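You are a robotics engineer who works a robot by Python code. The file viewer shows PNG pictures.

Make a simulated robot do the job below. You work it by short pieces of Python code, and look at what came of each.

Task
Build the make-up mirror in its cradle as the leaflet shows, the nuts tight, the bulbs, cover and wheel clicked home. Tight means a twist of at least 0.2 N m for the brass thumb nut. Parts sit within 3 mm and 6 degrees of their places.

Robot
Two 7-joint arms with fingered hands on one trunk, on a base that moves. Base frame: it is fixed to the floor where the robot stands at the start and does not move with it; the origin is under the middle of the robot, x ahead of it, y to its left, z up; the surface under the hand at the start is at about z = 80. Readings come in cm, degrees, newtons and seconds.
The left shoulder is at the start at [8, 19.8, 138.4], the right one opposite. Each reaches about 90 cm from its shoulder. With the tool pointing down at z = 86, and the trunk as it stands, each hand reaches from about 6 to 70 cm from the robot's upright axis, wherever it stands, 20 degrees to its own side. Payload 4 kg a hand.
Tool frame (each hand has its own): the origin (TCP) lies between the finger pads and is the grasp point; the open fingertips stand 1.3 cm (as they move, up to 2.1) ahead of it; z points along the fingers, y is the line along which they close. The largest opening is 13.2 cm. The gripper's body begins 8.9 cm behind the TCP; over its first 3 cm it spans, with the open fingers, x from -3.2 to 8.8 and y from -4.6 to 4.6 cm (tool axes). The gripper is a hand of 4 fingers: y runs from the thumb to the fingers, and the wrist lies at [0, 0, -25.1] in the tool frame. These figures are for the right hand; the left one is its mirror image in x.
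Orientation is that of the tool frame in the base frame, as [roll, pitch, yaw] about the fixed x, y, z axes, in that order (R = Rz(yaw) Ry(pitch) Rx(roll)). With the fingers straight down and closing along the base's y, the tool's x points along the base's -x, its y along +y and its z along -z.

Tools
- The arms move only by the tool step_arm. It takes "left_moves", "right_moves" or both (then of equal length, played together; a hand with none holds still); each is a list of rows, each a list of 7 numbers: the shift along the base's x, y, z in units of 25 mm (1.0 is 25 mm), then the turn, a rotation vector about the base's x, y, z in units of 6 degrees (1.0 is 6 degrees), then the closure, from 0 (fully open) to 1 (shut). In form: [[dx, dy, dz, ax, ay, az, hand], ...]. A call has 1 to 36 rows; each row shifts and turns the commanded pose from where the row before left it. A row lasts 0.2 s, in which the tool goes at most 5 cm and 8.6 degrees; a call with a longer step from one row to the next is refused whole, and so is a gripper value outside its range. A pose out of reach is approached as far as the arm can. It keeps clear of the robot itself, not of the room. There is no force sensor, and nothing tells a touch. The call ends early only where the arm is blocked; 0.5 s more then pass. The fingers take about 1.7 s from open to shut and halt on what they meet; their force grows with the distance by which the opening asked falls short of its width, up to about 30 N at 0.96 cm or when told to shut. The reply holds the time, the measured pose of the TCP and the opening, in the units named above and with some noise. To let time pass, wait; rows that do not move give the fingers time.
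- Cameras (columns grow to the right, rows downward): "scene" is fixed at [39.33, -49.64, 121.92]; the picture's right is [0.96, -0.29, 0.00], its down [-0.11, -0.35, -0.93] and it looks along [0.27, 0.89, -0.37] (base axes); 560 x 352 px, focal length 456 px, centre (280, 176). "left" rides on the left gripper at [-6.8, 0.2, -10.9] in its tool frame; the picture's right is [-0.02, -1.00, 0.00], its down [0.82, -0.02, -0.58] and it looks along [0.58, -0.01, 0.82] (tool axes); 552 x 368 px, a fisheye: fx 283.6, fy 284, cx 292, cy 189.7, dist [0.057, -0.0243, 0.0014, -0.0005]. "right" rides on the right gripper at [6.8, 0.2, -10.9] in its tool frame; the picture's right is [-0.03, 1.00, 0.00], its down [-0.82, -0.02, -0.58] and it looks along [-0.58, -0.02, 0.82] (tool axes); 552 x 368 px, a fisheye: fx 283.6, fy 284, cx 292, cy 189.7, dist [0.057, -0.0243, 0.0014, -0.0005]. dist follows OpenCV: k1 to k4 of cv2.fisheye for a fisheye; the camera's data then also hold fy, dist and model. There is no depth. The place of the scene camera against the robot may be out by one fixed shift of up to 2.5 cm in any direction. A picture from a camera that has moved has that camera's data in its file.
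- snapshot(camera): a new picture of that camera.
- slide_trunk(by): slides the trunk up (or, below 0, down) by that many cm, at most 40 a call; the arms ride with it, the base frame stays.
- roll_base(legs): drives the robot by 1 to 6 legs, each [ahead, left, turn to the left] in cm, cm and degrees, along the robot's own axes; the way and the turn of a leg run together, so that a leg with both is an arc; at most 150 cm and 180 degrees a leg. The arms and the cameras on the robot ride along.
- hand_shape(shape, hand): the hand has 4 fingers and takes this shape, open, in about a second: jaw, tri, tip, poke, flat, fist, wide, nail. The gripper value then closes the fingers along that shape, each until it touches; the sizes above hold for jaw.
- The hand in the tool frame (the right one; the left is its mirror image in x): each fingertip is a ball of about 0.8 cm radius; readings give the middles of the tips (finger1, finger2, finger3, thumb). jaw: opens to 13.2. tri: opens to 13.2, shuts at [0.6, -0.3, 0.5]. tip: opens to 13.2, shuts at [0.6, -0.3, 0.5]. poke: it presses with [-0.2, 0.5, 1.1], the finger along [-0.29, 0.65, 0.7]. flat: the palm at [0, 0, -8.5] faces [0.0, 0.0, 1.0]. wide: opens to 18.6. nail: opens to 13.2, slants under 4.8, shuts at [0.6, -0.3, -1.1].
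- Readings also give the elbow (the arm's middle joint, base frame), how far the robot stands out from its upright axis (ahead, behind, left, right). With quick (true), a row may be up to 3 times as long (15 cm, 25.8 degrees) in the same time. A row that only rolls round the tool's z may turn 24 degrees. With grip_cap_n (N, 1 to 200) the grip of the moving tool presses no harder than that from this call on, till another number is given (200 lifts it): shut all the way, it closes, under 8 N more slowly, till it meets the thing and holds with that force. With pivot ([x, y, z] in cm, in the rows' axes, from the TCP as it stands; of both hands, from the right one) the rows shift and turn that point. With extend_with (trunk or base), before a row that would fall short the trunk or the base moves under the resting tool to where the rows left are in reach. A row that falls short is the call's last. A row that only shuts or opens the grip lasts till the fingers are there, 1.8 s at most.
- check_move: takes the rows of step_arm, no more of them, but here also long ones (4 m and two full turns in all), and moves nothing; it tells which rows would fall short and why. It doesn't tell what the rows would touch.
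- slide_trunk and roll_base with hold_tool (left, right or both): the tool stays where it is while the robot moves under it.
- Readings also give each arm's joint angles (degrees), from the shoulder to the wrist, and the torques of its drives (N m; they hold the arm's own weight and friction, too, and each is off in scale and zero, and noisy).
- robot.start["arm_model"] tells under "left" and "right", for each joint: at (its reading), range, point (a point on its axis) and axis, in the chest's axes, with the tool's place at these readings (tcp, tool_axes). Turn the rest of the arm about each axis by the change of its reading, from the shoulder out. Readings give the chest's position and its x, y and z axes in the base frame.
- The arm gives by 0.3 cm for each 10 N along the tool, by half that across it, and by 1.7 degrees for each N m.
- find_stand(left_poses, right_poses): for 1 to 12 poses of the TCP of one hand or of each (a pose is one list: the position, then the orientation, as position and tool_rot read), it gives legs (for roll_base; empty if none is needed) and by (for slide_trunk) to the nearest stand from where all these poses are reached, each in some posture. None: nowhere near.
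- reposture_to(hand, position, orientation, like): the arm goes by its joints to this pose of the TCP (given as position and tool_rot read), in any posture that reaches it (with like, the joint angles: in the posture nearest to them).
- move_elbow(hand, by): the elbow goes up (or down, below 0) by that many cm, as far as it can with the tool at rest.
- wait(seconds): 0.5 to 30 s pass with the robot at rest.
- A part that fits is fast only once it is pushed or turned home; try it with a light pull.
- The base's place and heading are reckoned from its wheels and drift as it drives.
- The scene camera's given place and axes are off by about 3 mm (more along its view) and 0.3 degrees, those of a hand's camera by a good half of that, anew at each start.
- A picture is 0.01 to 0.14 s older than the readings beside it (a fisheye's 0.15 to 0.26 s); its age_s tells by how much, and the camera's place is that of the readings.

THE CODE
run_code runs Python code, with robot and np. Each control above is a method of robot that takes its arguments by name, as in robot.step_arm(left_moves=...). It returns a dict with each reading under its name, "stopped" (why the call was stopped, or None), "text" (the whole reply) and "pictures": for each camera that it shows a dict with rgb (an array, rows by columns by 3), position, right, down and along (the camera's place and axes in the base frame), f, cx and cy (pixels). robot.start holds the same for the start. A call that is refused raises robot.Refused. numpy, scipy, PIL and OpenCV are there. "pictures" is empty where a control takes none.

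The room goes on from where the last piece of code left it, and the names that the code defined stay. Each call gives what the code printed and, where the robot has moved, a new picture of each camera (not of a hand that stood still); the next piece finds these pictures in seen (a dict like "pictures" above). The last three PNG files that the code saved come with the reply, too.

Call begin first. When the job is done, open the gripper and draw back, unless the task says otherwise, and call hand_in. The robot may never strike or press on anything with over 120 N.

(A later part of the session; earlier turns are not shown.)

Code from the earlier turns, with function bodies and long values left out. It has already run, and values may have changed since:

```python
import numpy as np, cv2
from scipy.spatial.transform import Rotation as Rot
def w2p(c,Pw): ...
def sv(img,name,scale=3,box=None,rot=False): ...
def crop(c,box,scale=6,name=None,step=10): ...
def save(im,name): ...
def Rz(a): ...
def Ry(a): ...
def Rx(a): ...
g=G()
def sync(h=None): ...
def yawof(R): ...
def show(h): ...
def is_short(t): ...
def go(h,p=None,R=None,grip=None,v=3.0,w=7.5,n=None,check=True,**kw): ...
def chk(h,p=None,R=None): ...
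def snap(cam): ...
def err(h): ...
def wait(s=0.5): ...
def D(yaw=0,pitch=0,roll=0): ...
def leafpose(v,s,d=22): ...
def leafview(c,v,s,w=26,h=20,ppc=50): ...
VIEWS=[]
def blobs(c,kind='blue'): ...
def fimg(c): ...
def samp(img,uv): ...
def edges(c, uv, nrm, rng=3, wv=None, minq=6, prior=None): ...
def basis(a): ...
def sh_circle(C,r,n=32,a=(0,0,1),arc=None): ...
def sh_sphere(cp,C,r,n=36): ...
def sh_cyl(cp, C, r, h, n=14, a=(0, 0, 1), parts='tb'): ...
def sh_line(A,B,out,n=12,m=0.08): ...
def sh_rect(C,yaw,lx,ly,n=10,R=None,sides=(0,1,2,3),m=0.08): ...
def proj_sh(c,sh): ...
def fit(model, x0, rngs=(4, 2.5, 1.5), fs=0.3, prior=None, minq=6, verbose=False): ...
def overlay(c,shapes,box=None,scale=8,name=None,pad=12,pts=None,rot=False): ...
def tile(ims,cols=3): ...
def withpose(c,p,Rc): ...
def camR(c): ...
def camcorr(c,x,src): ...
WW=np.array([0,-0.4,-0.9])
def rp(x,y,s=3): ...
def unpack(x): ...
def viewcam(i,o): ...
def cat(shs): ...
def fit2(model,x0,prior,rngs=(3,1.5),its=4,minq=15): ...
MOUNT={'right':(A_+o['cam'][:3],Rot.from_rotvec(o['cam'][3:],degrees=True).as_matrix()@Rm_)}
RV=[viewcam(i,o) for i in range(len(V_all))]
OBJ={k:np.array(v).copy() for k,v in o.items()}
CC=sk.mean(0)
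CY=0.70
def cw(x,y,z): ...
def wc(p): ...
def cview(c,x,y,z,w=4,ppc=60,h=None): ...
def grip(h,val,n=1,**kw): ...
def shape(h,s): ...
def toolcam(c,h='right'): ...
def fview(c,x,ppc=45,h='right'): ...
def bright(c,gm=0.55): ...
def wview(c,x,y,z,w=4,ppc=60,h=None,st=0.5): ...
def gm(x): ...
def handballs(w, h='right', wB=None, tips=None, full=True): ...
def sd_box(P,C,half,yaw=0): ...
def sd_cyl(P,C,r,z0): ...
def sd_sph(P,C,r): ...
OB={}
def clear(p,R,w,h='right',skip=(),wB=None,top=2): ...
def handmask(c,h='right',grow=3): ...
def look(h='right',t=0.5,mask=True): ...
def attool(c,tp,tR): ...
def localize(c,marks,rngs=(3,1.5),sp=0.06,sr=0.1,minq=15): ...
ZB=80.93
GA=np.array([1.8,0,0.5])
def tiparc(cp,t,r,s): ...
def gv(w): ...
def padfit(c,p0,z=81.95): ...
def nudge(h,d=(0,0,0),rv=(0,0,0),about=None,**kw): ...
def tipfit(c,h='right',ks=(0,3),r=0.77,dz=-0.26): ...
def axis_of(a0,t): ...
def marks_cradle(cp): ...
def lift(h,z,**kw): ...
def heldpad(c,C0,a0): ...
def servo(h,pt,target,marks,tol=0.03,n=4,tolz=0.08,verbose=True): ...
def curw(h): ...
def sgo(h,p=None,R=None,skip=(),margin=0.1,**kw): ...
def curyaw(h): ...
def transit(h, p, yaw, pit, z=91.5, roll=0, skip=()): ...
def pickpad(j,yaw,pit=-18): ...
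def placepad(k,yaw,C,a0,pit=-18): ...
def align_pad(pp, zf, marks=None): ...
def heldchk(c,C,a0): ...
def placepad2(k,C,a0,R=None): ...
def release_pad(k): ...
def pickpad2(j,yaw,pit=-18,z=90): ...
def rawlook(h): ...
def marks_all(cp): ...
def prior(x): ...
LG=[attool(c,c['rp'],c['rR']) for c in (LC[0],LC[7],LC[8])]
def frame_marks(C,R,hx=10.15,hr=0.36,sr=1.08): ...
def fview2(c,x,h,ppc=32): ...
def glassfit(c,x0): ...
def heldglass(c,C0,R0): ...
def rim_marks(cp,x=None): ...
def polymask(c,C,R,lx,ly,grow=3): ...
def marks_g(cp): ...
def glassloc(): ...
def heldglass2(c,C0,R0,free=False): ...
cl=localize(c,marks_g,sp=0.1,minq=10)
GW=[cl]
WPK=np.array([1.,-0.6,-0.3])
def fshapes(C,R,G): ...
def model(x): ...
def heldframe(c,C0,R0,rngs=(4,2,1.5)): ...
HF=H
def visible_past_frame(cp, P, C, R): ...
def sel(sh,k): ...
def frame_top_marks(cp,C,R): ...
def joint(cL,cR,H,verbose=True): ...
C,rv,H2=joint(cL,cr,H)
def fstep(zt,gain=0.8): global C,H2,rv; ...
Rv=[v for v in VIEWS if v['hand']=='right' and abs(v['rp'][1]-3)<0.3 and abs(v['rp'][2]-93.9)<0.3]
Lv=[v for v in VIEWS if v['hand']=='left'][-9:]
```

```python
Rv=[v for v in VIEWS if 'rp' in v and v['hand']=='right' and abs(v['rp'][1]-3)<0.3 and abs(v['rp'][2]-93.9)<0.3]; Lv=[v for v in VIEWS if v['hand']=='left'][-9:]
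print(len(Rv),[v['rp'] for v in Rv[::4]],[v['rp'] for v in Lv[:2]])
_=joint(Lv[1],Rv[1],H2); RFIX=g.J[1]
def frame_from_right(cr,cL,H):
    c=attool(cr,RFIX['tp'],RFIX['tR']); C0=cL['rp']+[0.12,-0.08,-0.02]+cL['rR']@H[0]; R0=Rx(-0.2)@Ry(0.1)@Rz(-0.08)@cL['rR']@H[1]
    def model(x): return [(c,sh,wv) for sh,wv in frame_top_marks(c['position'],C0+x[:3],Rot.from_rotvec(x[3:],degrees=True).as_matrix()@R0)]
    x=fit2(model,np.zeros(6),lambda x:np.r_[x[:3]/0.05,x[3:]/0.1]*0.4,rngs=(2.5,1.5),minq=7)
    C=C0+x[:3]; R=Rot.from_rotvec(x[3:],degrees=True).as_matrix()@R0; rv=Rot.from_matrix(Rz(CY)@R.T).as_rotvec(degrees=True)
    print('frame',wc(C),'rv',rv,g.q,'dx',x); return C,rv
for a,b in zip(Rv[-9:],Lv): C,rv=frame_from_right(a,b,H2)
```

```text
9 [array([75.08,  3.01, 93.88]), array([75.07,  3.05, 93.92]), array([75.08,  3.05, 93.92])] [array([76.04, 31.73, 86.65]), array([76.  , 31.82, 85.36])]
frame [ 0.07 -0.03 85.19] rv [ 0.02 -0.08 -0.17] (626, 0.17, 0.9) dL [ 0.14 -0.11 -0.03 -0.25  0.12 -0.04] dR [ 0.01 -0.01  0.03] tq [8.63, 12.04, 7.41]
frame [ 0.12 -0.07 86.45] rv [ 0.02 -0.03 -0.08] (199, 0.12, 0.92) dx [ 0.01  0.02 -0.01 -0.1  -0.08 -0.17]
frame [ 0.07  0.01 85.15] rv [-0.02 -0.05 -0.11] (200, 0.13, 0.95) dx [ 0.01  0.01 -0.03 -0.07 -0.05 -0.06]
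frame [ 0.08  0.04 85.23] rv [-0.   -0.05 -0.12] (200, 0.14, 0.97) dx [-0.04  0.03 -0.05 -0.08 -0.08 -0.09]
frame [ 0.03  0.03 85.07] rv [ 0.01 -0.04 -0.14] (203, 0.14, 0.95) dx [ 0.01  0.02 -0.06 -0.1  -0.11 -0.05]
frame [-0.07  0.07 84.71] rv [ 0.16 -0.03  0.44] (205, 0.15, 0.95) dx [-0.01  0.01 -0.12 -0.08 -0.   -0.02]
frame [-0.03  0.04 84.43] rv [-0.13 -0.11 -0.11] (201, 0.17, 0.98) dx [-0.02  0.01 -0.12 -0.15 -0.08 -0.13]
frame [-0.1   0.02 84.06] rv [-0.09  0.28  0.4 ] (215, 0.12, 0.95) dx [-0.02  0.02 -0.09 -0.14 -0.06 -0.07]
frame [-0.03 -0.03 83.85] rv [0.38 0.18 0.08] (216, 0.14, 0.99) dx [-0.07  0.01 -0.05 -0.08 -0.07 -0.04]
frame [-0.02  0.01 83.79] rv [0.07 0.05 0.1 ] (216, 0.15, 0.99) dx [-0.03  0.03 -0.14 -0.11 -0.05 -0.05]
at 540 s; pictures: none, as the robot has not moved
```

```python
for i in range(4):
    z0=C[2]; d=(cw(0,0,0)-C)*0.4; d[2]=-0.2
    nudge('left',d,rv*0.3,about=H2[0],v=0.3)
    cL=look('left'); cr=look('right',t=0); H2=heldframe(cL,H2[0],H2[1],rngs=(2,1.5)); C,rv=frame_from_right(cr,cL,H2)
    print('     inhand',H2[0],'lag',err('left')[0],'tq',g.st['left_joint torques'][1:4])
    if C[2]<83.15 or g.st['left_joint torques'][2]<10.3: break
sv(bright(cr,0.9)['rgb'],'a.png',4,box=(130,160,450,350),rot=True)
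```

```text
frame [-0.06 -0.03 83.55] rv [0.08 0.08 0.05] (215, 0.16, 0.96) dx [-0.04 -0.04 -0.02 -0.07 -0.07 -0.12]
     inhand [0.04 7.99 0.27] lag [-0.16  0.01 -0.09] tq [8.66, 12.75, 7.04]
frame [-0.06 -0.   83.38] rv [0.11 0.09 0.05] (215, 0.23, 0.94) dx [ 0.02 -0.02 -0.1  -0.14 -0.13 -0.08]
     inhand [0.04 7.98 0.27] lag [-0.19  0.01  0.07] tq [8.56, 12.12, 7.1]
frame [-0.05  0.03 83.25] rv [0.17 0.11 0.09] (210, 0.23, 0.94) dx [ 0.01  0.05 -0.07 -0.14 -0.16 -0.09]
     inhand [0.04 7.98 0.28] lag [-0.18 -0.01  0.01] tq [8.31, 12.41, 7.11]
frame [-0.05  0.06 83.05] rv [0.13 0.11 0.1 ] (204, 0.2, 0.91) dx [ 0.06  0.   -0.06 -0.13 -0.12 -0.06]
     inhand [0.04 7.99 0.28] lag [-0.11  0.01  0.05] tq [8.73, 12.12, 7.24]
at 545 s; pictures: scene, left, a.png
```

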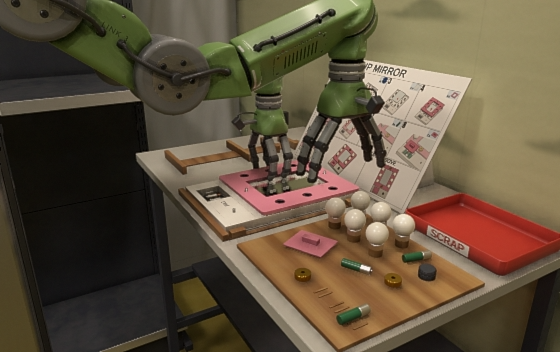

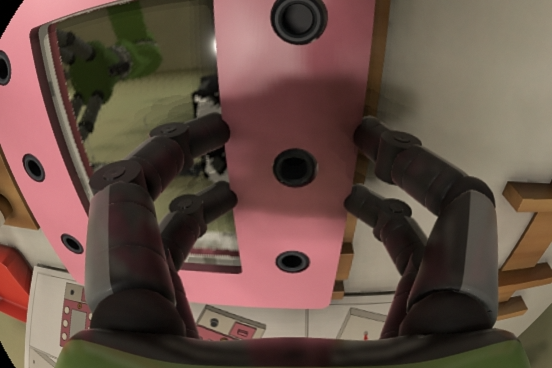

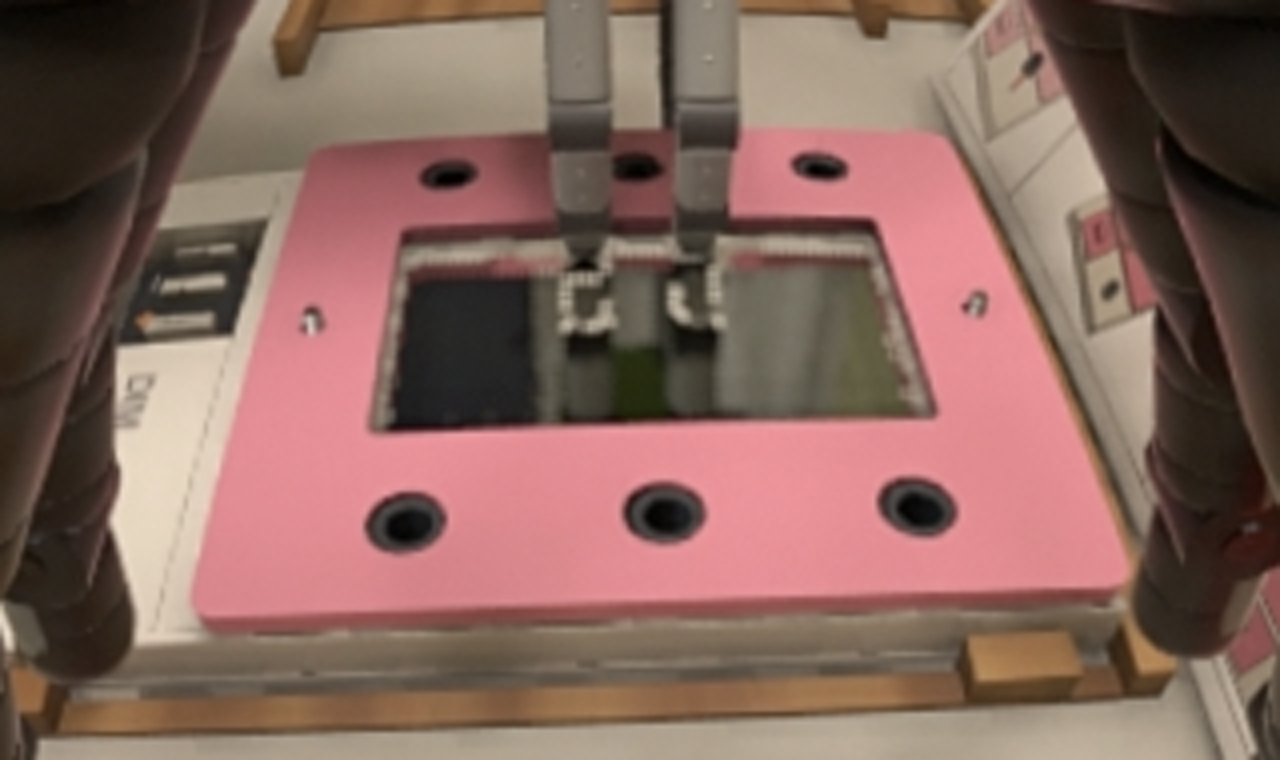

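```python
nudge('left',[0,0,-0.12]); wait(0.5); print(g.st['left_joint torques'][1:4])
grip('left',gv(7.2)); g.heldw['left']=0; wait(0.5)
nudge('left',[0,0,1],v=0.4); nudge('left',[0,0,6],v=1.5); cL=look('left'); cr=look('right',t=0)
c=attool(cr,RFIX['tp'],RFIX['tR'])
def model(x): return [(c,sh,wv) for sh,wv in frame_top_marks(c['position'],x[:3],Rot.from_rotvec(x[3:],degrees=True).as_matrix()@Rz(CY))]
x=fit2(model,np.r_[cw(0,0,82.92),0,0,0],lambda x:np.r_[(x[:2]-CC)/0.05,x[3:]/1]*0.4,rngs=(2.5,1.5),minq=7); print(wc(x[:3]),x[3:],g.q)
OB['framep']=(sd_box,cw(0,0,82.0),np.array([12,11,0.92]),CY)
sgo('left',[72,50,97],D(-180)); show('left')
crop(snap('scene'),(200,150,380,240),8,'b.png')
```

```text
[6.96, 10.26, 5.99]
[ 0.05  0.06 82.85] [-0.2  -0.26 -0.32] (205, 0.19, 0.92)
left t 552.8 pos [71.95 49.76 97.  ] rv [  -0.47   -0.31 -179.7 ] w 7.14 q [12.8, -33.4, 77.7, 68.3, 60.6, -148.3, -41.4] chest z 137.34
at 553 s; pictures: scene, left, b.png
```

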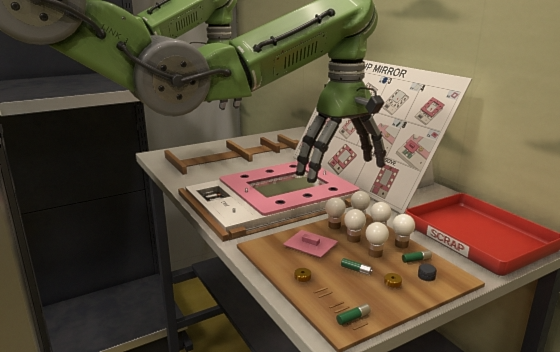

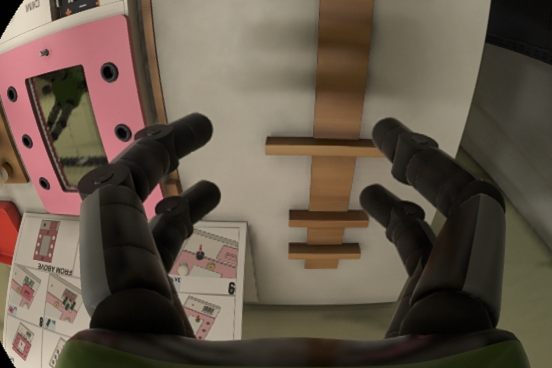

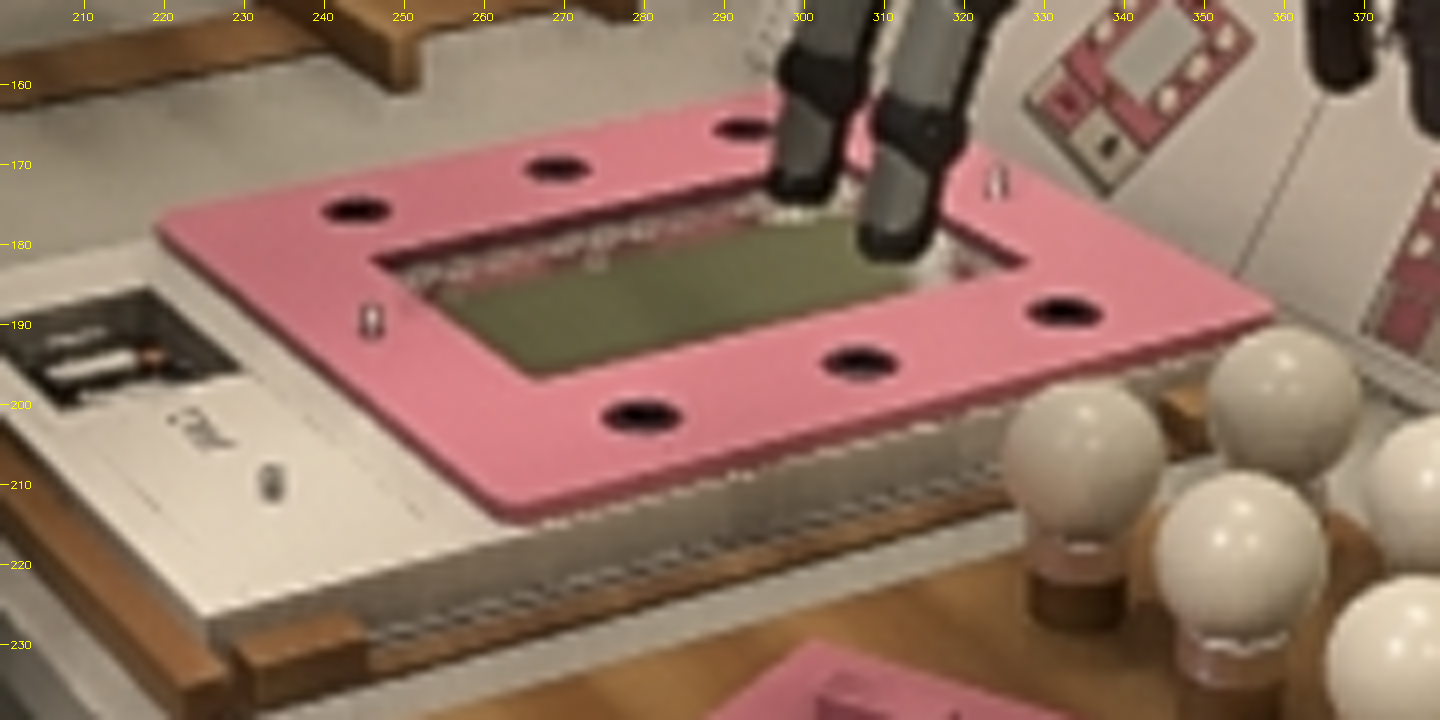

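```python
h='right'; SV=[]
for p,R in [([74,14,94],D(60)),([76,23.7,92],D(0)),([80,21,90],D(60)),([80,24,90],D(-50)),([70,23,90],D(0,12)),([70,22,90],D(100)),([70,24,90],D(-70))]:
    sgo(h,p,R,margin=0.8); SV.append(look(h)); show(h)
def sock_tops(cp,r=None): return cat([sh_circle([*p,83.0],r or SOR,20) for p in OBJ['sock']])
SOR=1.03
def frame_marks2(cp,C,R):
    m=frame_top_marks(cp,C,R); a=cat([sh_circle(C+R@[sx*6.59,sy*8.2,0],1.06,20,R[:,2]) for sx in (-1,0,1) for sy in (-1,1)])
    return [(a,np.array([1.,0,0])),m[1],m[2]]
def model(x):
    out=[]
    for i,c in enumerate(SV):
        v=x[6+6*i:12+6*i]; d=attool(c,c['rp']+v[:3],Rot.from_rotvec(v[3:],degrees=True).as_matrix()@c['rR'])
        out+=[(d,sh,wv) for sh,wv in frame_marks2(d['position'],x[:3],Rot.from_rotvec(x[3:6],degrees=True).as_matrix()@Rz(CY))]
        out.append((d,cat([sh_sphere(d['position'],p,1.888,16) for p in OBJ['bulbs']]),WW))
        out.append((d,sh_rect(OBJ['cov'][:3],*OBJ['cov'][3:],n=8),np.array([0,0,-1.])))
    return out
def prior(x):
    v=x[6:].reshape(-1,6); return np.r_[(v[:,:3]/0.06).ravel(),(v[:,3:]/0.1).ravel()]*0.45
x=fit2(model,np.r_[cw(0,0,82.9),np.zeros(3+6*len(SV))],prior,rngs=(3,2,1.5),minq=10); print(wc(x[:3]),x[3:6],g.q); print(x[6:].reshape(-1,6))
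FC=x[:3]; FRot=Rot.from_rotvec(x[3:6],degrees=True).as_matrix()@Rz(CY)
SVr=[attool(c,c['rp']+x[6+6*i:9+6*i],Rot.from_rotvec(x[9+6*i:12+6*i],degrees=True).as_matrix()@c['rR']) for i,c in enumerate(SV)]
save(tile([cview(c,sx*10.2,0,z,3,70) for sx in (1,-1) for z in (82.9,83.7) for c in SVr],7),'a.png')
```

```text
right t 555.1 pos [74.12 14.06 94.25] rv [ 0.18  0.1  60.1 ] w 13.21 q [-17.2, -17.4, 56.9, 73.4, 119.4, 148.7, -14.2] chest z 137.34
right t 557.7 pos [76.12 23.94 92.12] rv [-0.2  0.2 -0.1] w 13.21 q [-28.9, 4.4, 31.0, 76.9, 120.0, 147.6, 58.5] chest z 137.35
right t 560.2 pos [80.   20.93 90.03] rv [-0.01  0.23 59.7 ] w 13.21 q [-23.5, 7.2, 32.9, 66.2, 129.5, 135.1, 2.8] chest z 137.35
right t 564.1 pos [80.28 24.15 89.95] rv [ -0.05   0.14 -50.1 ] w 13.21 q [-26.8, 16.9, 16.9, 73.9, 127.6, 138.0, 113.9] chest z 137.35
right t 566.5 pos [70.11 23.2  89.97] rv [ 0.19 12.1   0.08] w 13.21 q [-28.6, -2.2, 38.4, 69.1, 119.1, 156.3, 53.0] chest z 138.19
right t 570.1 pos [70.06 22.26 90.  ] rv [ -0.05  -0.41 100.  ] w 13.21 q [-31.0, -18.3, 51.8, 71.5, 131.5, 132.2, -28.0] chest z 138.62
right t 575.7 pos [70.01 24.35 90.06] rv [  0.06   0.09 -70.1 ] w 13.21 q [-33.8, -2.5, 24.0, 89.6, 123.1, 144.0, 136.4] chest z 138.62
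[-0.03  0.12 82.96] [ 0.   -0.02 -0.06] (1504, 0.13, 0.97)
[[ 0.04 -0.07 -0.02 -0.05  0.04  0.06]
 [-0.05 -0.13 -0.01 -0.07 -0.07 -0.05]
 [ 0.1  -0.01  0.06  0.04 -0.04  0.04]
 [-0.05 -0.08  0.05 -0.02  0.04 -0.01]
 [ 0.03 -0.03  0.01 -0.02  0.01  0.03]
 [ 0.03 -0.1   0.03 -0.07  0.02 -0.03]
 [ 0.02 -0.02 -0.02  0.03  0.02  0.02]]
at 576 s; pictures: scene, right, a.png
```

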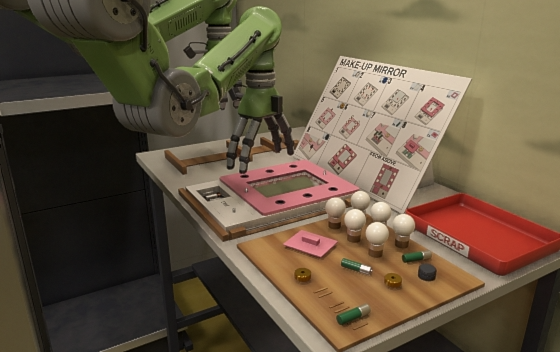

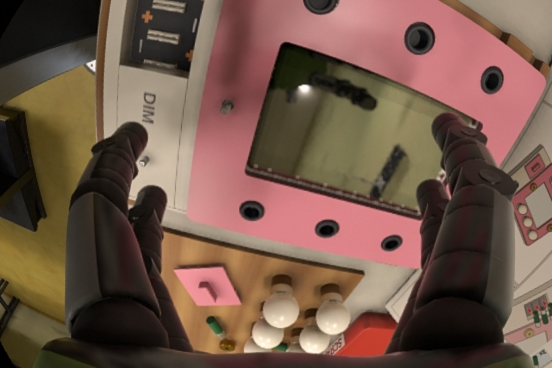

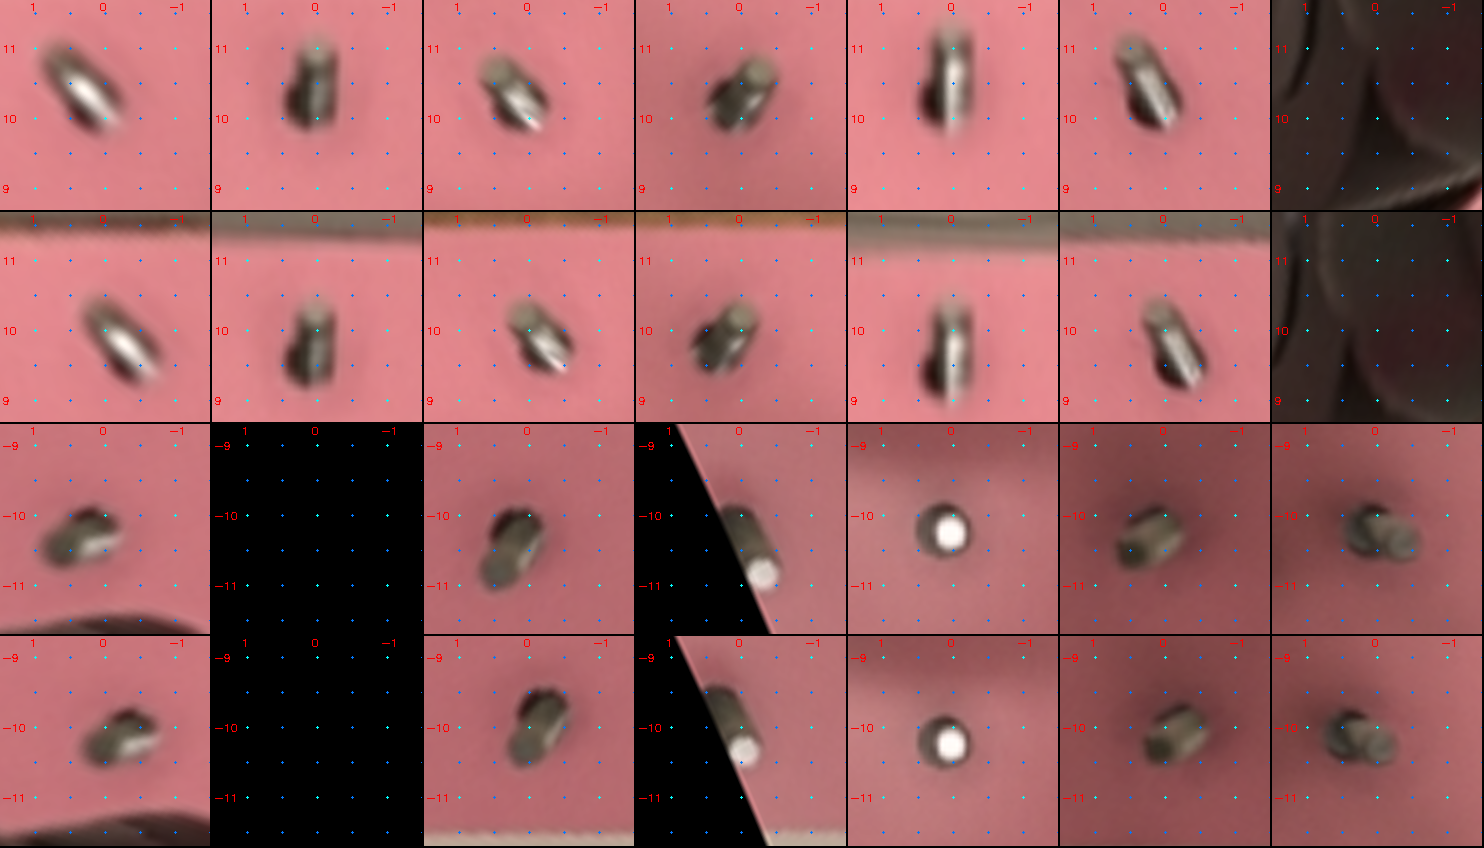

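```python
STUD={'F':cw(10.17,0.02,83.8),'N':cw(-10.24,0.03,83.8)}
OB['framep']=(sd_box,cw(0,0.1,82.0),np.array([12,11,0.96]),CY)
for k in ('stud1','stud-1'): f,Cc,r_,z0=OB[k]; OB[k]=(f,np.r_[Cc[:2],83.8],0.3,z0)
OB['deck']=(sd_box,cw(-15.75,0,81.2),np.array([4.15,10.9,1]),CY)
G4=np.array([0,0.05,0.5])
for yaw in range(-60,150,15):
    R=D(yaw); print(yaw,clear(np.array([72.11,-14.96,81.75])-R@G4,R,3.0,skip=['nut1']),clear(cw(10.17,0,83.8)-R@G4,R,2.0,skip=['stud','frame']))
WN=np.array([0,0.2,1.])
def nutfit(c,p0,z,r=1.28,free=False):
    return fit(lambda x:[(c,sh_cyl(c['position'],[x[0],x[1],z],r,1.0,18),None)],p0,minq=6,rngs=(3,2,1.5))
grip(h,gv(3.0))
R=D(30); transit(h,[72.11,-14.96,0],30,0,z=91); sgo(h,np.array([72.11,-14.96,84.0])-R@G4,R); c=look(); show(h)
x=nutfit(c,[72.11,-14.96],81.95); print(x,g.q)
overlay(bright(c,0.8),[sh_cyl(c['position'],[*x,81.95],1.28,1.0,18)],(220,80,360,210),6,'a.png')
```

```text
-60 [(0.52, 'wheel'), (1.41, 'bat1')] [(-0.18, 'leaflet'), (0.69, 'rimF')]
-45 [(0.73, 'bat1'), (1.05, 'wheel')] [(-0.05, 'leaflet'), (0.73, 'rimF')]
-30 [(0.03, 'bat1'), (1.46, 'bulb0')] [(0.2, 'leaflet'), (0.7, 'rimF')]
-15 [(-0.3, 'bat1'), (1.4, 'bulb0')] [(0.41, 'leaflet'), (0.56, 'rimF')]
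0 [(-0.33, 'bat1'), (1.15, 'bulb0')] [(0.55, 'rimF'), (0.76, 'leaflet')]
15 [(0.19, 'bat1'), (1.58, 'wheel')] [(0.39, 'leaflet'), (0.55, 'rimF')]
30 [(0.13, 'bat1'), (0.86, 'wheel')] [(0.15, 'leaflet'), (0.71, 'rimF')]
45 [(-0.28, 'bat1'), (0.38, 'wheel')] [(-0.12, 'leaflet'), (0.77, 'rimF')]
60 [(-0.34, 'bat1'), (0.39, 'wheel')] [(-0.26, 'leaflet'), (0.72, 'rimF')]
75 [(0.03, 'bat1'), (0.86, 'wheel')] [(-0.17, 'leaflet'), (0.55, 'rimF')]
90 [(0.72, 'bat1'), (1.19, 'wheel')] [(0.14, 'leaflet'), (0.55, 'rimF')]
105 [(0.76, 'wheel'), (1.43, 'bat1')] [(0.03, 'leaflet'), (0.55, 'rimF')]
120 [(0.73, 'wheel'), (1.46, 'bat1')] [(0.06, 'leaflet'), (0.7, 'rimF')]
135 [(0.73, 'bat1'), (1.06, 'bulb0')] [(0.07, 'leaflet'), (0.77, 'rimF')]
right t 584.5 pos [ 72.25 -14.59  84.5 ] rv [ 0.05 -0.2  29.9 ] w 3.09 q [26.9, -11.4, 40.3, 71.0, 137.0, 123.9, -10.5] chest z 137.5
[ 72.25 -14.78] (30, 0.28, 0.9)
at 584 s; pictures: scene, right, a.png
```

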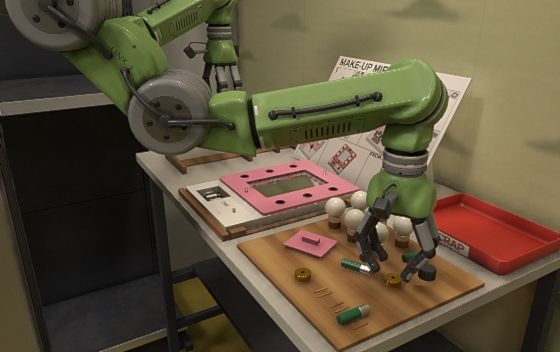

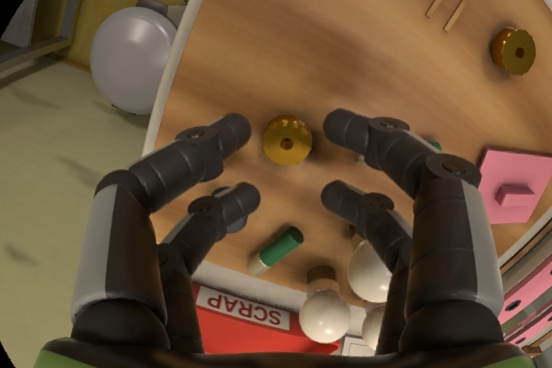

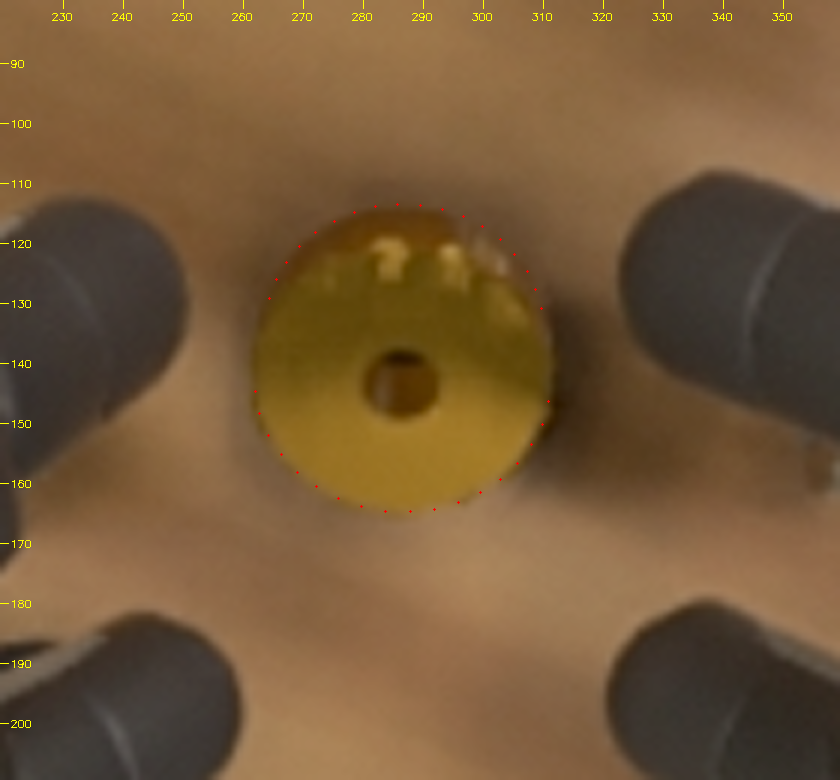

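```python
from scipy.optimize import minimize
def lplane(x):
    a=np.radians(x[1]); R=Rz(x[2]); up=R@[np.sin(a),0,np.cos(a)]; n=R@[-np.cos(a),0,np.sin(a)]; ey=R@[0,1.,0]
    return np.array([x[0],24,86.0]),up,ey,n
LVs=[RV[13],RV[16],RV[10],SVr[1],GW[4],LG[1]]
def patch(c,x):
    O,up,ey,n=lplane(x); U,V=np.meshgrid(np.arange(-12,10,0.12),np.arange(-3.5,9,0.12))
    Pw=O+U[...,None]*ey+V[...,None]*up; uv=w2p(c,Pw).astype(np.float32)
    gI=c['rgb'].astype(np.float32)[...,1]; gI=cv2.GaussianBlur(gI,(0,0),0.8)-cv2.GaussianBlur(gI,(0,0),5)
    m=cv2.remap((~cv2.dilate(c['mask'].astype(np.uint8),np.ones((11,11))).astype(bool)).astype(np.float32),uv[...,0],uv[...,1],cv2.INTER_LINEAR)>0.99
    return cv2.remap(gI,uv[...,0],uv[...,1],cv2.INTER_LINEAR),m
def cost(x):
    ps=[patch(c,x) for c in LVs]; s=0;n=0
    for i in range(len(ps)):
        for j in range(i):
            m=ps[i][1]&ps[j][1]
            if m.sum()>800: a,b=ps[i][0][m],ps[j][0][m]; s+=(a@b)/np.sqrt((a@a)*(b@b)); n+=1
    return -s/n
print([(u,round(cost([u,28,0.7]),2)) for u in np.arange(90,93,0.25)])
u0=min(np.arange(90,93,0.25),key=lambda u:cost([u,28,0.7]))
r=minimize(cost,[u0,28,0.7],method='Nelder-Mead',options=dict(initial_simplex=[[u0,28,.7],[u0+.2,28,.7],[u0,30,.7],[u0,28,1.7]],xatol=0.02,fatol=1e-3)); print(r.x,r.fun,'old u at z=86:',96.8-10.75*np.tan(np.radians(28)))
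O_,upL,_,nL=lplane(r.x); OL=O_+upL*12.2
OB['leaflet']=(lambda P:(P-OL)@nL+np.maximum(0,np.abs(P[:,1]-24)-22)+np.maximum(0,(P-OL)@upL-15),)
for yaw in range(-105,150,15):
    print(yaw,[clear(cw(10.17,0,83.8)-D(yaw)@G4,D(yaw),w,skip=['stud','frame','rim','boss','g'],top=1) for w in (0,1,2)],clear(cw(10.17,0,83.8)-D(yaw,-12)@GA,D(yaw,-12),3.2,skip=['stud','frame','rim','boss','g'],top=1))
```

```text
[(np.float64(90.0), np.float32(-0.23)), (np.float64(90.25), np.float32(-0.23)), (np.float64(90.5), np.float32(-0.26)), (np.float64(90.75), np.float32(-0.29)), (np.float64(91.0), np.float32(-0.33)), (np.float64(91.25), np.float32(-0.36)), (np.float64(91.5), np.float32(-0.39)), (np.float64(91.75), np.float32(-0.41)), (np.float64(92.0), np.float32(-0.45)), (np.float64(92.25), np.float32(-0.52)), (np.float64(92.5), np.float32(-0.63)), (np.float64(92.75), np.float32(-0.76))]
[93.29 29.84  1.89] -0.9327860474586487 old u at z=86: 91.08412360963911
-105 [[(2.28, 'ppadFR')], [(2.11, 'leaflet')], [(1.77, 'leaflet')]] [(1.64, 'leaflet')]
-90 [[(2.4, 'ppadFR')], [(2.11, 'ppadFR')], [(1.88, 'ppadFL')]] [(1.59, 'leaflet')]
-75 [[(2.28, 'ppadFL')], [(2.1, 'ppadFL')], [(1.83, 'leaflet')]] [(1.44, 'leaflet')]
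-60 [[(2.25, 'leaflet')], [(2.01, 'leaflet')], [(1.7, 'leaflet')]] [(1.08, 'leaflet')]
-45 [[(2.25, 'leaflet')], [(2.05, 'leaflet')], [(1.8, 'leaflet')]] [(0.89, 'leaflet')]
-30 [[(2.32, 'ppadFL')], [(2.22, 'leaflet')], [(1.99, 'leaflet')]] [(0.8, 'leaflet')]
-15 [[(2.31, 'ppadFL')], [(2.14, 'ppadFL')], [(1.98, 'ppadFR')]] [(0.97, 'leaflet')]
0 [[(2.41, 'ppadFR')], [(2.12, 'ppadFR')], [(1.88, 'ppadFR')]] [(1.37, 'leaflet')]
15 [[(2.28, 'ppadFR')], [(2.11, 'ppadFR')], [(1.99, 'ppadFR')]] [(1.05, 'leaflet')]
30 [[(2.3, 'ppadFR')], [(2.19, 'leaflet')], [(1.99, 'leaflet')]] [(0.82, 'leaflet')]
45 [[(2.21, 'leaflet')], [(2.03, 'leaflet')], [(1.8, 'leaflet')]] [(0.84, 'leaflet')]
60 [[(2.15, 'leaflet')], [(1.93, 'leaflet')], [(1.63, 'leaflet')]] [(1.04, 'leaflet')]
75 [[(2.28, 'leaflet')], [(2.02, 'leaflet')], [(1.69, 'leaflet')]] [(1.33, 'leaflet')]
90 [[(2.46, 'ppadFR')], [(2.17, 'ppadFR')], [(1.92, 'ppadFL')]] [(1.88, 'leaflet')]
105 [[(2.32, 'ppadFL')], [(2.13, 'ppadFL')], [(2.0, 'ppadFL')]] [(1.91, 'leaflet')]
120 [[(2.31, 'ppadFL')], [(2.22, 'leaflet')], [(1.97, 'leaflet')]] [(2.09, 'leaflet')]
135 [[(2.46, 'ppadFL')], [(2.2, 'leaflet')], [(1.88, 'leaflet')]] [(1.99, 'ppadFR')]
at 584 s; pictures: none, as the robot has not moved
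```

```python
R=D(108); pn=np.array([72.2,-14.85,0])
lift(h,86); sgo(h,pn+[0,0,85.5]-R@G4,R); sgo(h,pn+[0,0,83.2]-R@G4,R,skip=['nut1'])
def align_round(pp,zf,top,G,fitf,tol=0.05):
    for zt in (zf+1.3,zf+0.82,zf+0.82,zf+0.82,zf+0.82):
        c=look(); x=fitf(c,pp[:2],top); tm=c['tp']+c['tR']@G; d=np.r_[x-tm[:2],zt-tm[2]]; print('  pick',x-pp[:2],d,g.q)
        assert np.linalg.norm(x-pp[:2])<0.4
        if np.linalg.norm(d[:2])<tol and abs(d[2])<0.07: break
        nudge(h,d,v=0.8)
    return c
c0=align_round(pn,ZB,81.95,G4,nutfit,0.07)
def heldcyl(c,C0,a0,r,hh,wv=None,hole=None):
    tc=toolcam(c); tc['mask']=handmask(c,grow=1); cp=tc['position']; vd=(C0-cp)/np.linalg.norm(C0-cp)
    def model(x):
        a=axis_of(a0,x[3:]); o=[(tc,sh_cyl(cp,x[:3],r,hh,26,a),wv)]
        if hole: o.append((tc,sh_circle(x[:3],hole,16,a),np.array([.8,.6,0])))
        return o
    x=fit2(model,np.r_[C0,0,0],lambda x:np.r_[(x[:3]-C0)@vd/0.01,x[3:]/3]*0.3,minq=6,rngs=(4,2,1.5))
    return x[:3],axis_of(a0,x[3:]),x[3:]
a0=c0['tR'].T@[0,0,1]; C0=np.array([0,0.05,0.32])
print(heldcyl(c0,C0,a0,1.28,1.0,hole=0.32),g.q)
grip(h,1.0,grip_cap_n=12); c1=look(t=0.8); g.heldw[h]=0.3; print(heldcyl(c1,C0,a0,1.28,1.0,hole=0.32),g.q,g.st['right_fingertips'])
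nudge(h,[0,0,0.6],v=0.4); ims=[c0,c1]
for t in (0.5,3):
    c=look(t=t); print(heldcyl(c,C0,a0,1.28,1.0,hole=0.32),g.q,g.st['right_fingertips']); ims.append(c)
save(tile([crop(bright(k,0.7),(230,100,350,215),5) for k in ims],2),'a.png')
```

```text
pick [-0.05  0.02] [-0.18 -0.33 -0.86] (34, 0.19, 0.76)
  pick [-0.07  0.11] [-0.04  0.05 -0.57] (32, 0.16, 0.88)
  pick [-0.06  0.1 ] [-0.03 -0.02 -0.  ] (31, 0.19, 0.71)
(array([0.  , 0.08, 0.33]), array([ 0.02,  0.  , -1.  ]), array([ 1.03, -0.2 ])) (62, 0.28, 0.82)
(array([-0.13, -0.09,  0.24]), array([ 0., -0., -1.]), array([0.12, 0.07])) (26, 0.13, 1.0) [[1.79, 0.4, 0.44], [-1.75, 0.49, 0.47], [-1.85, -0.39, 0.52], [1.83, -0.73, 0.37]]
(array([-0.14, -0.08,  0.23]), array([ 0.03, -0.03, -1.  ]), array([1.46, 1.69])) (26, 0.15, 0.92) [[1.79, 0.4, 0.44], [-1.75, 0.49, 0.47], [-1.85, -0.39, 0.52], [1.83, -0.73, 0.37]]
(array([-0.14, -0.09,  0.24]), array([ 0.01, -0.02, -1.  ]), array([0.69, 1.08])) (25, 0.12, 0.96) [[1.79, 0.4, 0.44], [-1.75, 0.49, 0.47], [-1.85, -0.39, 0.52], [1.83, -0.73, 0.37]]
at 598 s; pictures: scene, right, a.png
```

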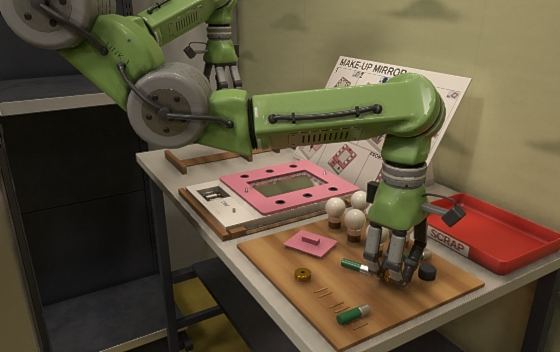

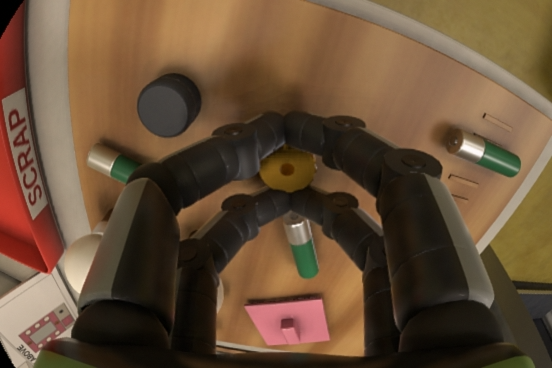

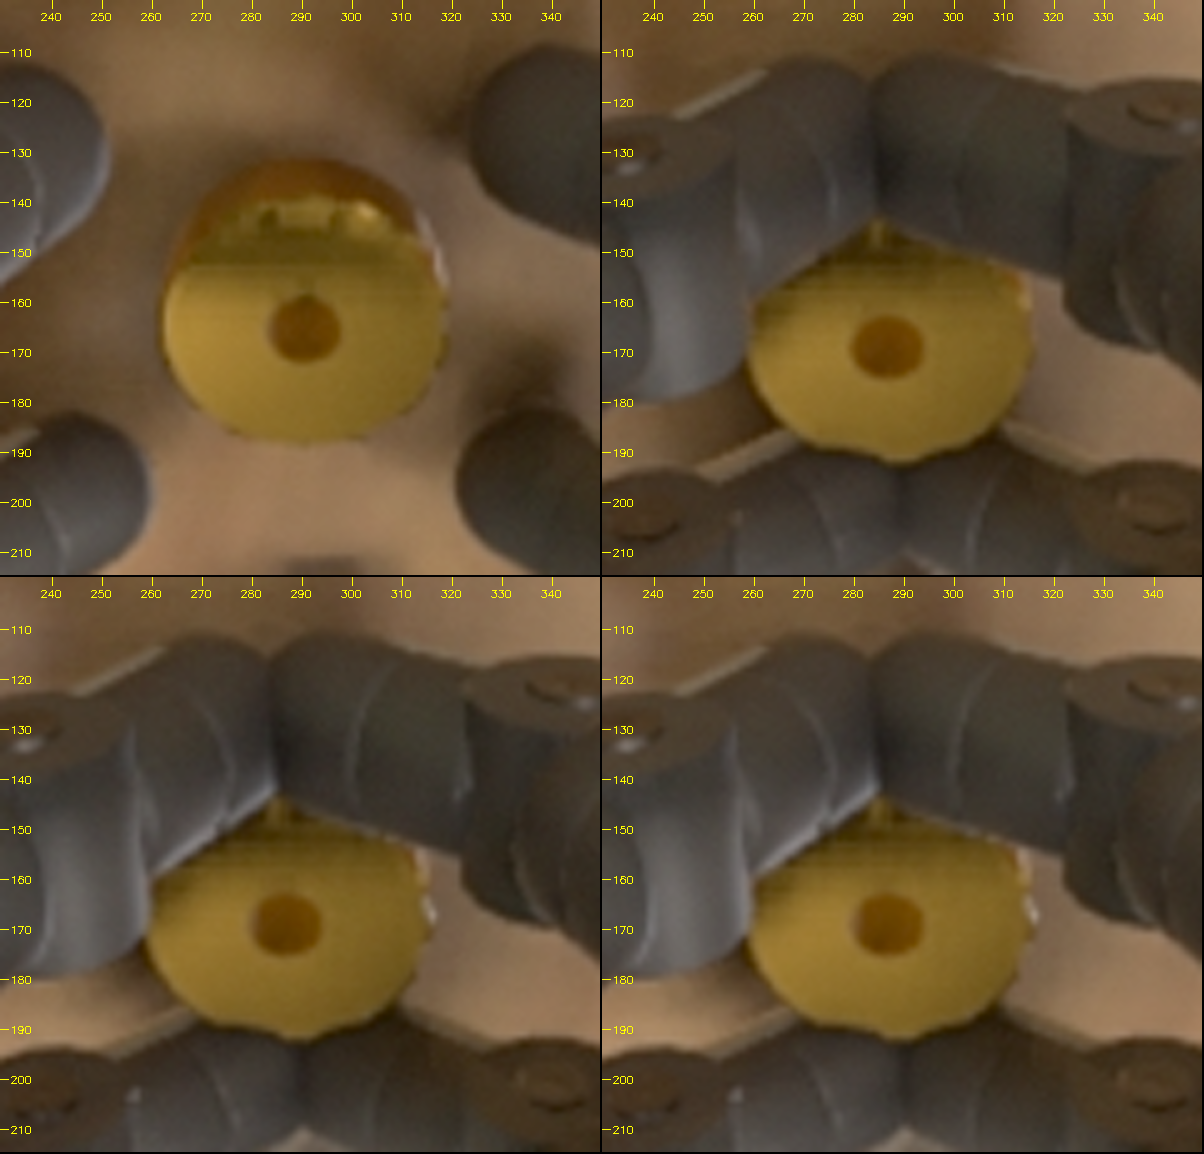

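```python
OB.pop('nut1')
HN=heldcyl(c,C0,a0,1.28,1.0,hole=0.32)
cp=MOUNT[h][0]; Cn=HN[0]+(0.32-HN[0][2])*(HN[0]-cp)/(HN[0]-cp)[2]; print(Cn)
def nutchk(c,C):
    H=heldcyl(c,C,a0,1.28,1.0,hole=0.32); print('   nut in hand',H[0],H[2],g.q); assert g.q[0]>12 and np.linalg.norm(H[0]-C)<0.25; return H
lift(h,86,v=0.8)
sgo(h,[68.5,-12,86],D(108),v=1.0,margin=0.5); sgo(h,[68.5,15,86],D(112),v=1.2,margin=0.5); nutchk(look(),Cn)
sgo(h,[86,15.5,86],D(118),v=1.2,margin=0.5); nutchk(look(),Cn)
R=D(120); sgo(h,np.r_[(STUD['F']-R@Cn)[:2],85.9],R,v=1.0,margin=0.3); c=look(); nutchk(c,Cn); show(h)
def marks_frame(cp): return frame_marks2(cp,FC,FRot)[:2]+[(frame_top_marks(cp,FC,FRot)[2][0],WPK*[1,.5,.5])]
cl=localize(c,marks_frame,minq=10); print(cl['dx'],g.q,wc(cl['tp']+cl['tR']@Cn))
overlay(bright(cl,0.8),[m[0] for m in marks_frame(cl['position'])],(0,0,552,330),3,'a.png')
```

```text
[-0.19 -0.09  0.32]
   nut in hand [-0.19 -0.09  0.32] [-0.5   0.49] (9, 0.24, 0.89)
Traceback (most recent call last):
  File "code79", line 8, in <module>
    sgo(h,[68.5,-12,86],D(108),v=1.0,margin=0.5); sgo(h,[68.5,15,86],D(112),v=1.2,margin=0.5); nutchk(look(),Cn)
                                                                                               ~~~~~~^^^^^^^^^^^
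  File "code79", line 6, in nutchk
    H=heldcyl(c,C,a0,1.28,1.0,hole=0.32); print('   nut in hand',H[0],H[2],g.q); assert g.q[0]>12 and np.linalg.norm(H[0]-C)<0.25; return H
                                                                                        ^^^^^^^^^^^^^^^^^^^^^^^^^^^^^^^^^^^^^^^^^
AssertionError
at 607 s; pictures: scene, right
```

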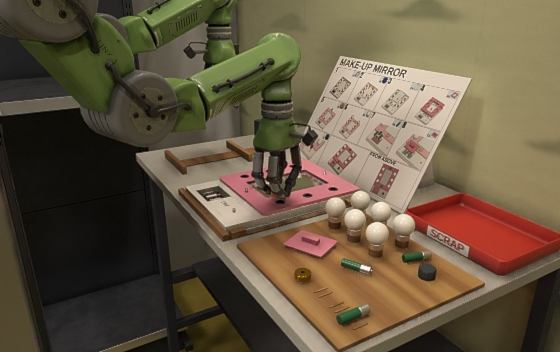

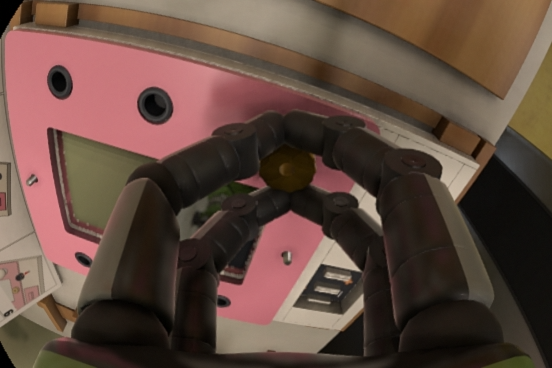

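```python
def nutchk(c,C):
    b=bright(c,0.6); b.pop('F',None); H=heldcyl(b,C,a0,1.28,1.0,hole=0.32); print('   nut in hand',H[0],H[2],g.q)
    u=np.round(w2p(toolcam(c),C+[0.6,0.4,0])).astype(int); px=c['rgb'][u[1]-2:u[1]+3,u[0]-2:u[0]+3].reshape(-1,3).mean(0)
    assert px[0]>1.8*px[2] and np.linalg.norm(H[0]-C)<0.3,px
    return H
sgo(h,[86,15.5,86],D(118),v=1.2,margin=0.5); nutchk(look(),Cn)
R=D(120); sgo(h,np.r_[(STUD['F']-R@Cn)[:2],85.9],R,v=1.0,margin=0.3); c=look(); nutchk(c,Cn); show(h)
def marks_frame(cp): return frame_marks2(cp,FC,FRot)[:2]+[(frame_top_marks(cp,FC,FRot)[2][0],WPK*[1,.5,.5])]
cl=localize(c,marks_frame,minq=10); print(cl['dx'],g.q,wc(cl['tp']+cl['tR']@Cn))
overlay(bright(cl,0.8),[m[0] for m in marks_frame(cl['position'])],(0,0,552,330),3,'a.png')
```

```text
nut in hand [-0.17 -0.09  0.33] [-0.31  0.85] (10, 0.32, 0.8)
   nut in hand [-0.18 -0.09  0.32] [-0.57  1.27] (10, 0.29, 0.8)
right t 613.1 pos [86.56 24.18 85.88] rv [  0.21  -0.12 119.8 ] w 0.0 q [-23.7, 25.2, 24.8, 40.8, 144.6, 110.3, -42.3] chest z 137.36
[ 0.02 -0.09  0.04  0.15 -0.03 -0.02] (120, 0.12, 0.97) [10.36  0.35 85.47]
at 613 s; pictures: scene, right, a.png
```

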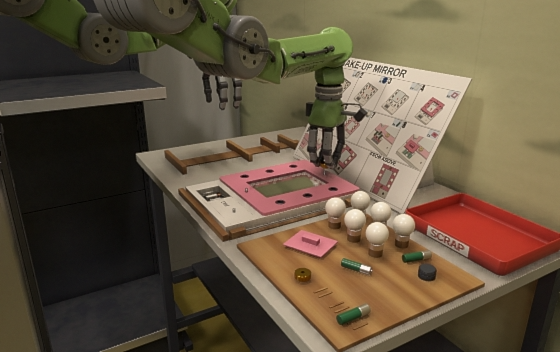

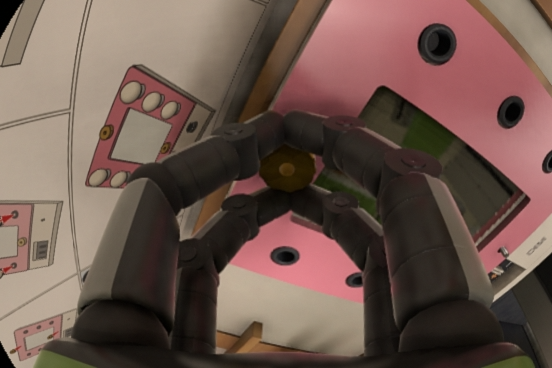

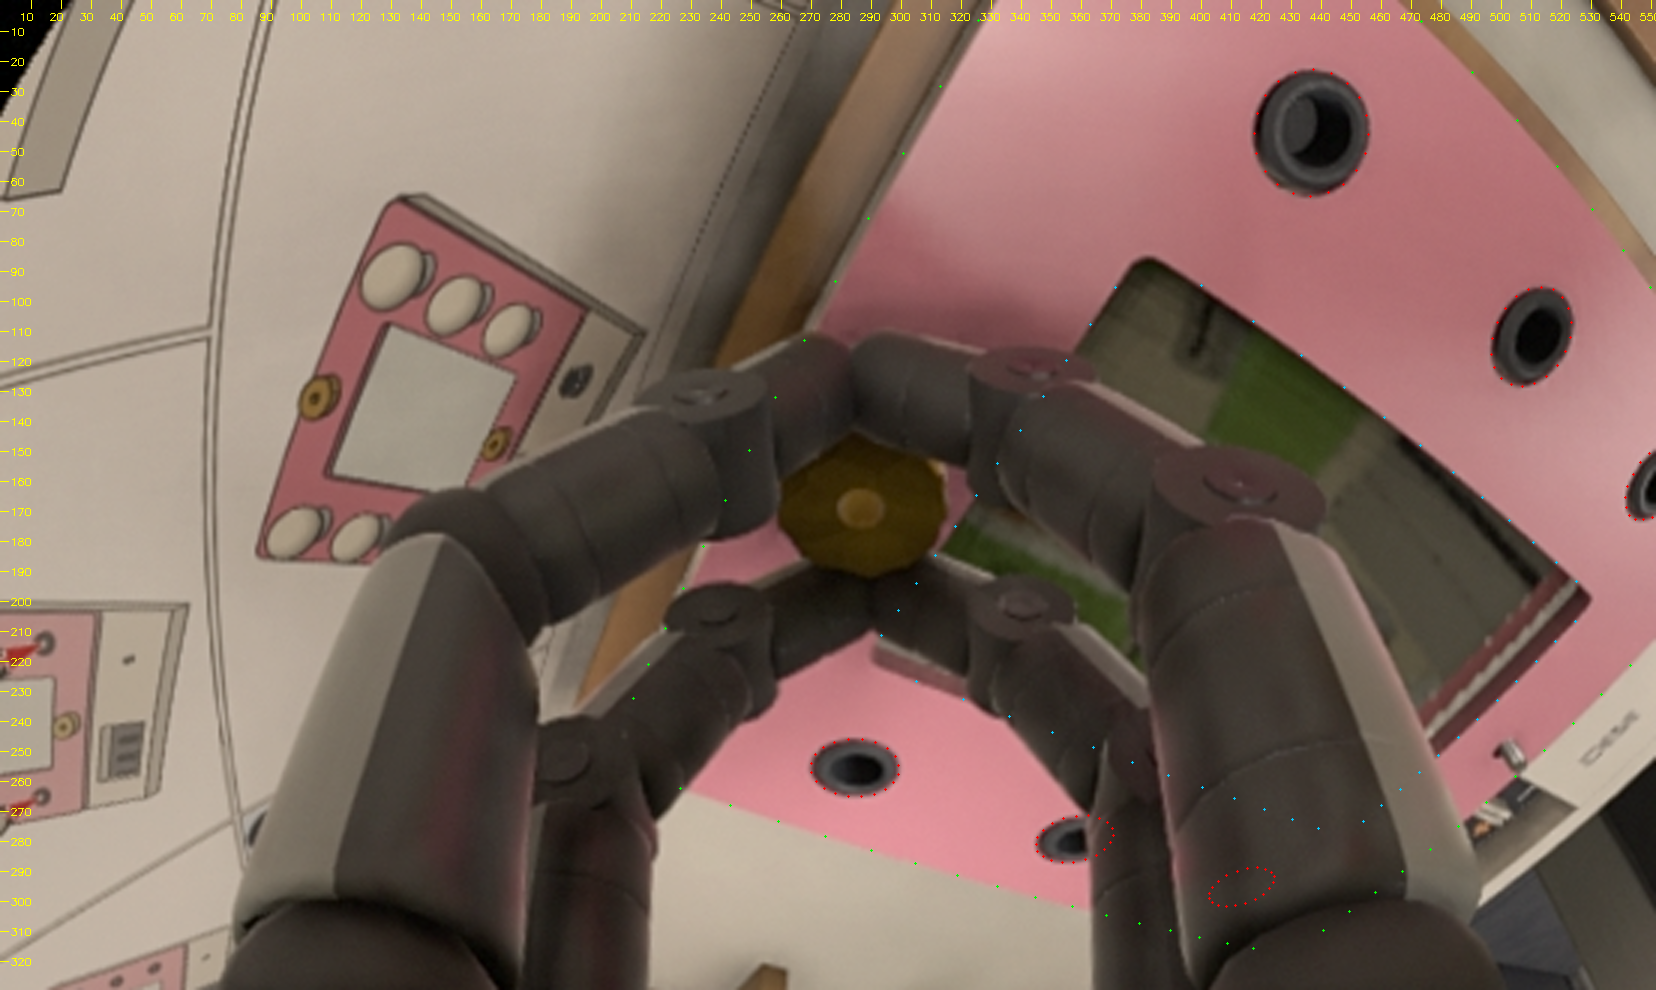

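```python
go(h,None,D(0),w=5); nutchk(look(),Cn)
sync('left'); grip('left',gv(7))
sgo('left',[79,46,93],D(-250,15),margin=1); show('left')
sgo('left',[80.5,38,87.5],D(-250,35),margin=1); show('left')
cL=look('left'); cLl=localize(cL,marks_frame,minq=10,sp=0.1,sr=0.2); print(cLl['dx'],g.q)
c=look(); cl=localize(c,marks_frame,minq=10); Pn=cl['tp']+cl['tR']@Cn; print(cl['dx'],g.q,wc(Pn))
overlay(bright(cLl,0.7),[sh_cyl(cLl['position'],Pn,1.28,1.0,20,parts='tbn'),sh_circle(STUD['F'],0.28,12)],None,10,'a.png',pad=35)
```

```text
nut in hand [-0.18 -0.14  0.32] [-0.51  5.38] (13, 0.22, 0.77)
left t 621.8 pos [79.02 45.94 93.05] rv [-14.72  10.2  109.07] w 7.01 q [14.4, -12.1, 50.4, 72.4, 68.9, -138.5, -115.9] chest z 137.36
left t 623.1 pos [80.62 38.02 87.56] rv [-33.81  23.31 106.04] w 7.0 q [14.1, -10.5, 36.4, 72.3, 72.1, -113.4, -132.9] chest z 137.36
[ 0.06 -0.04 -0.   -0.03  0.12 -0.05] (101, 0.16, 0.89)
[ 0.   -0.06 -0.04 -0.01 -0.01 -0.08] (65, 0.11, 0.92) [10.64  0.03 85.5 ]
at 624 s; pictures: scene, right, left, a.png
```

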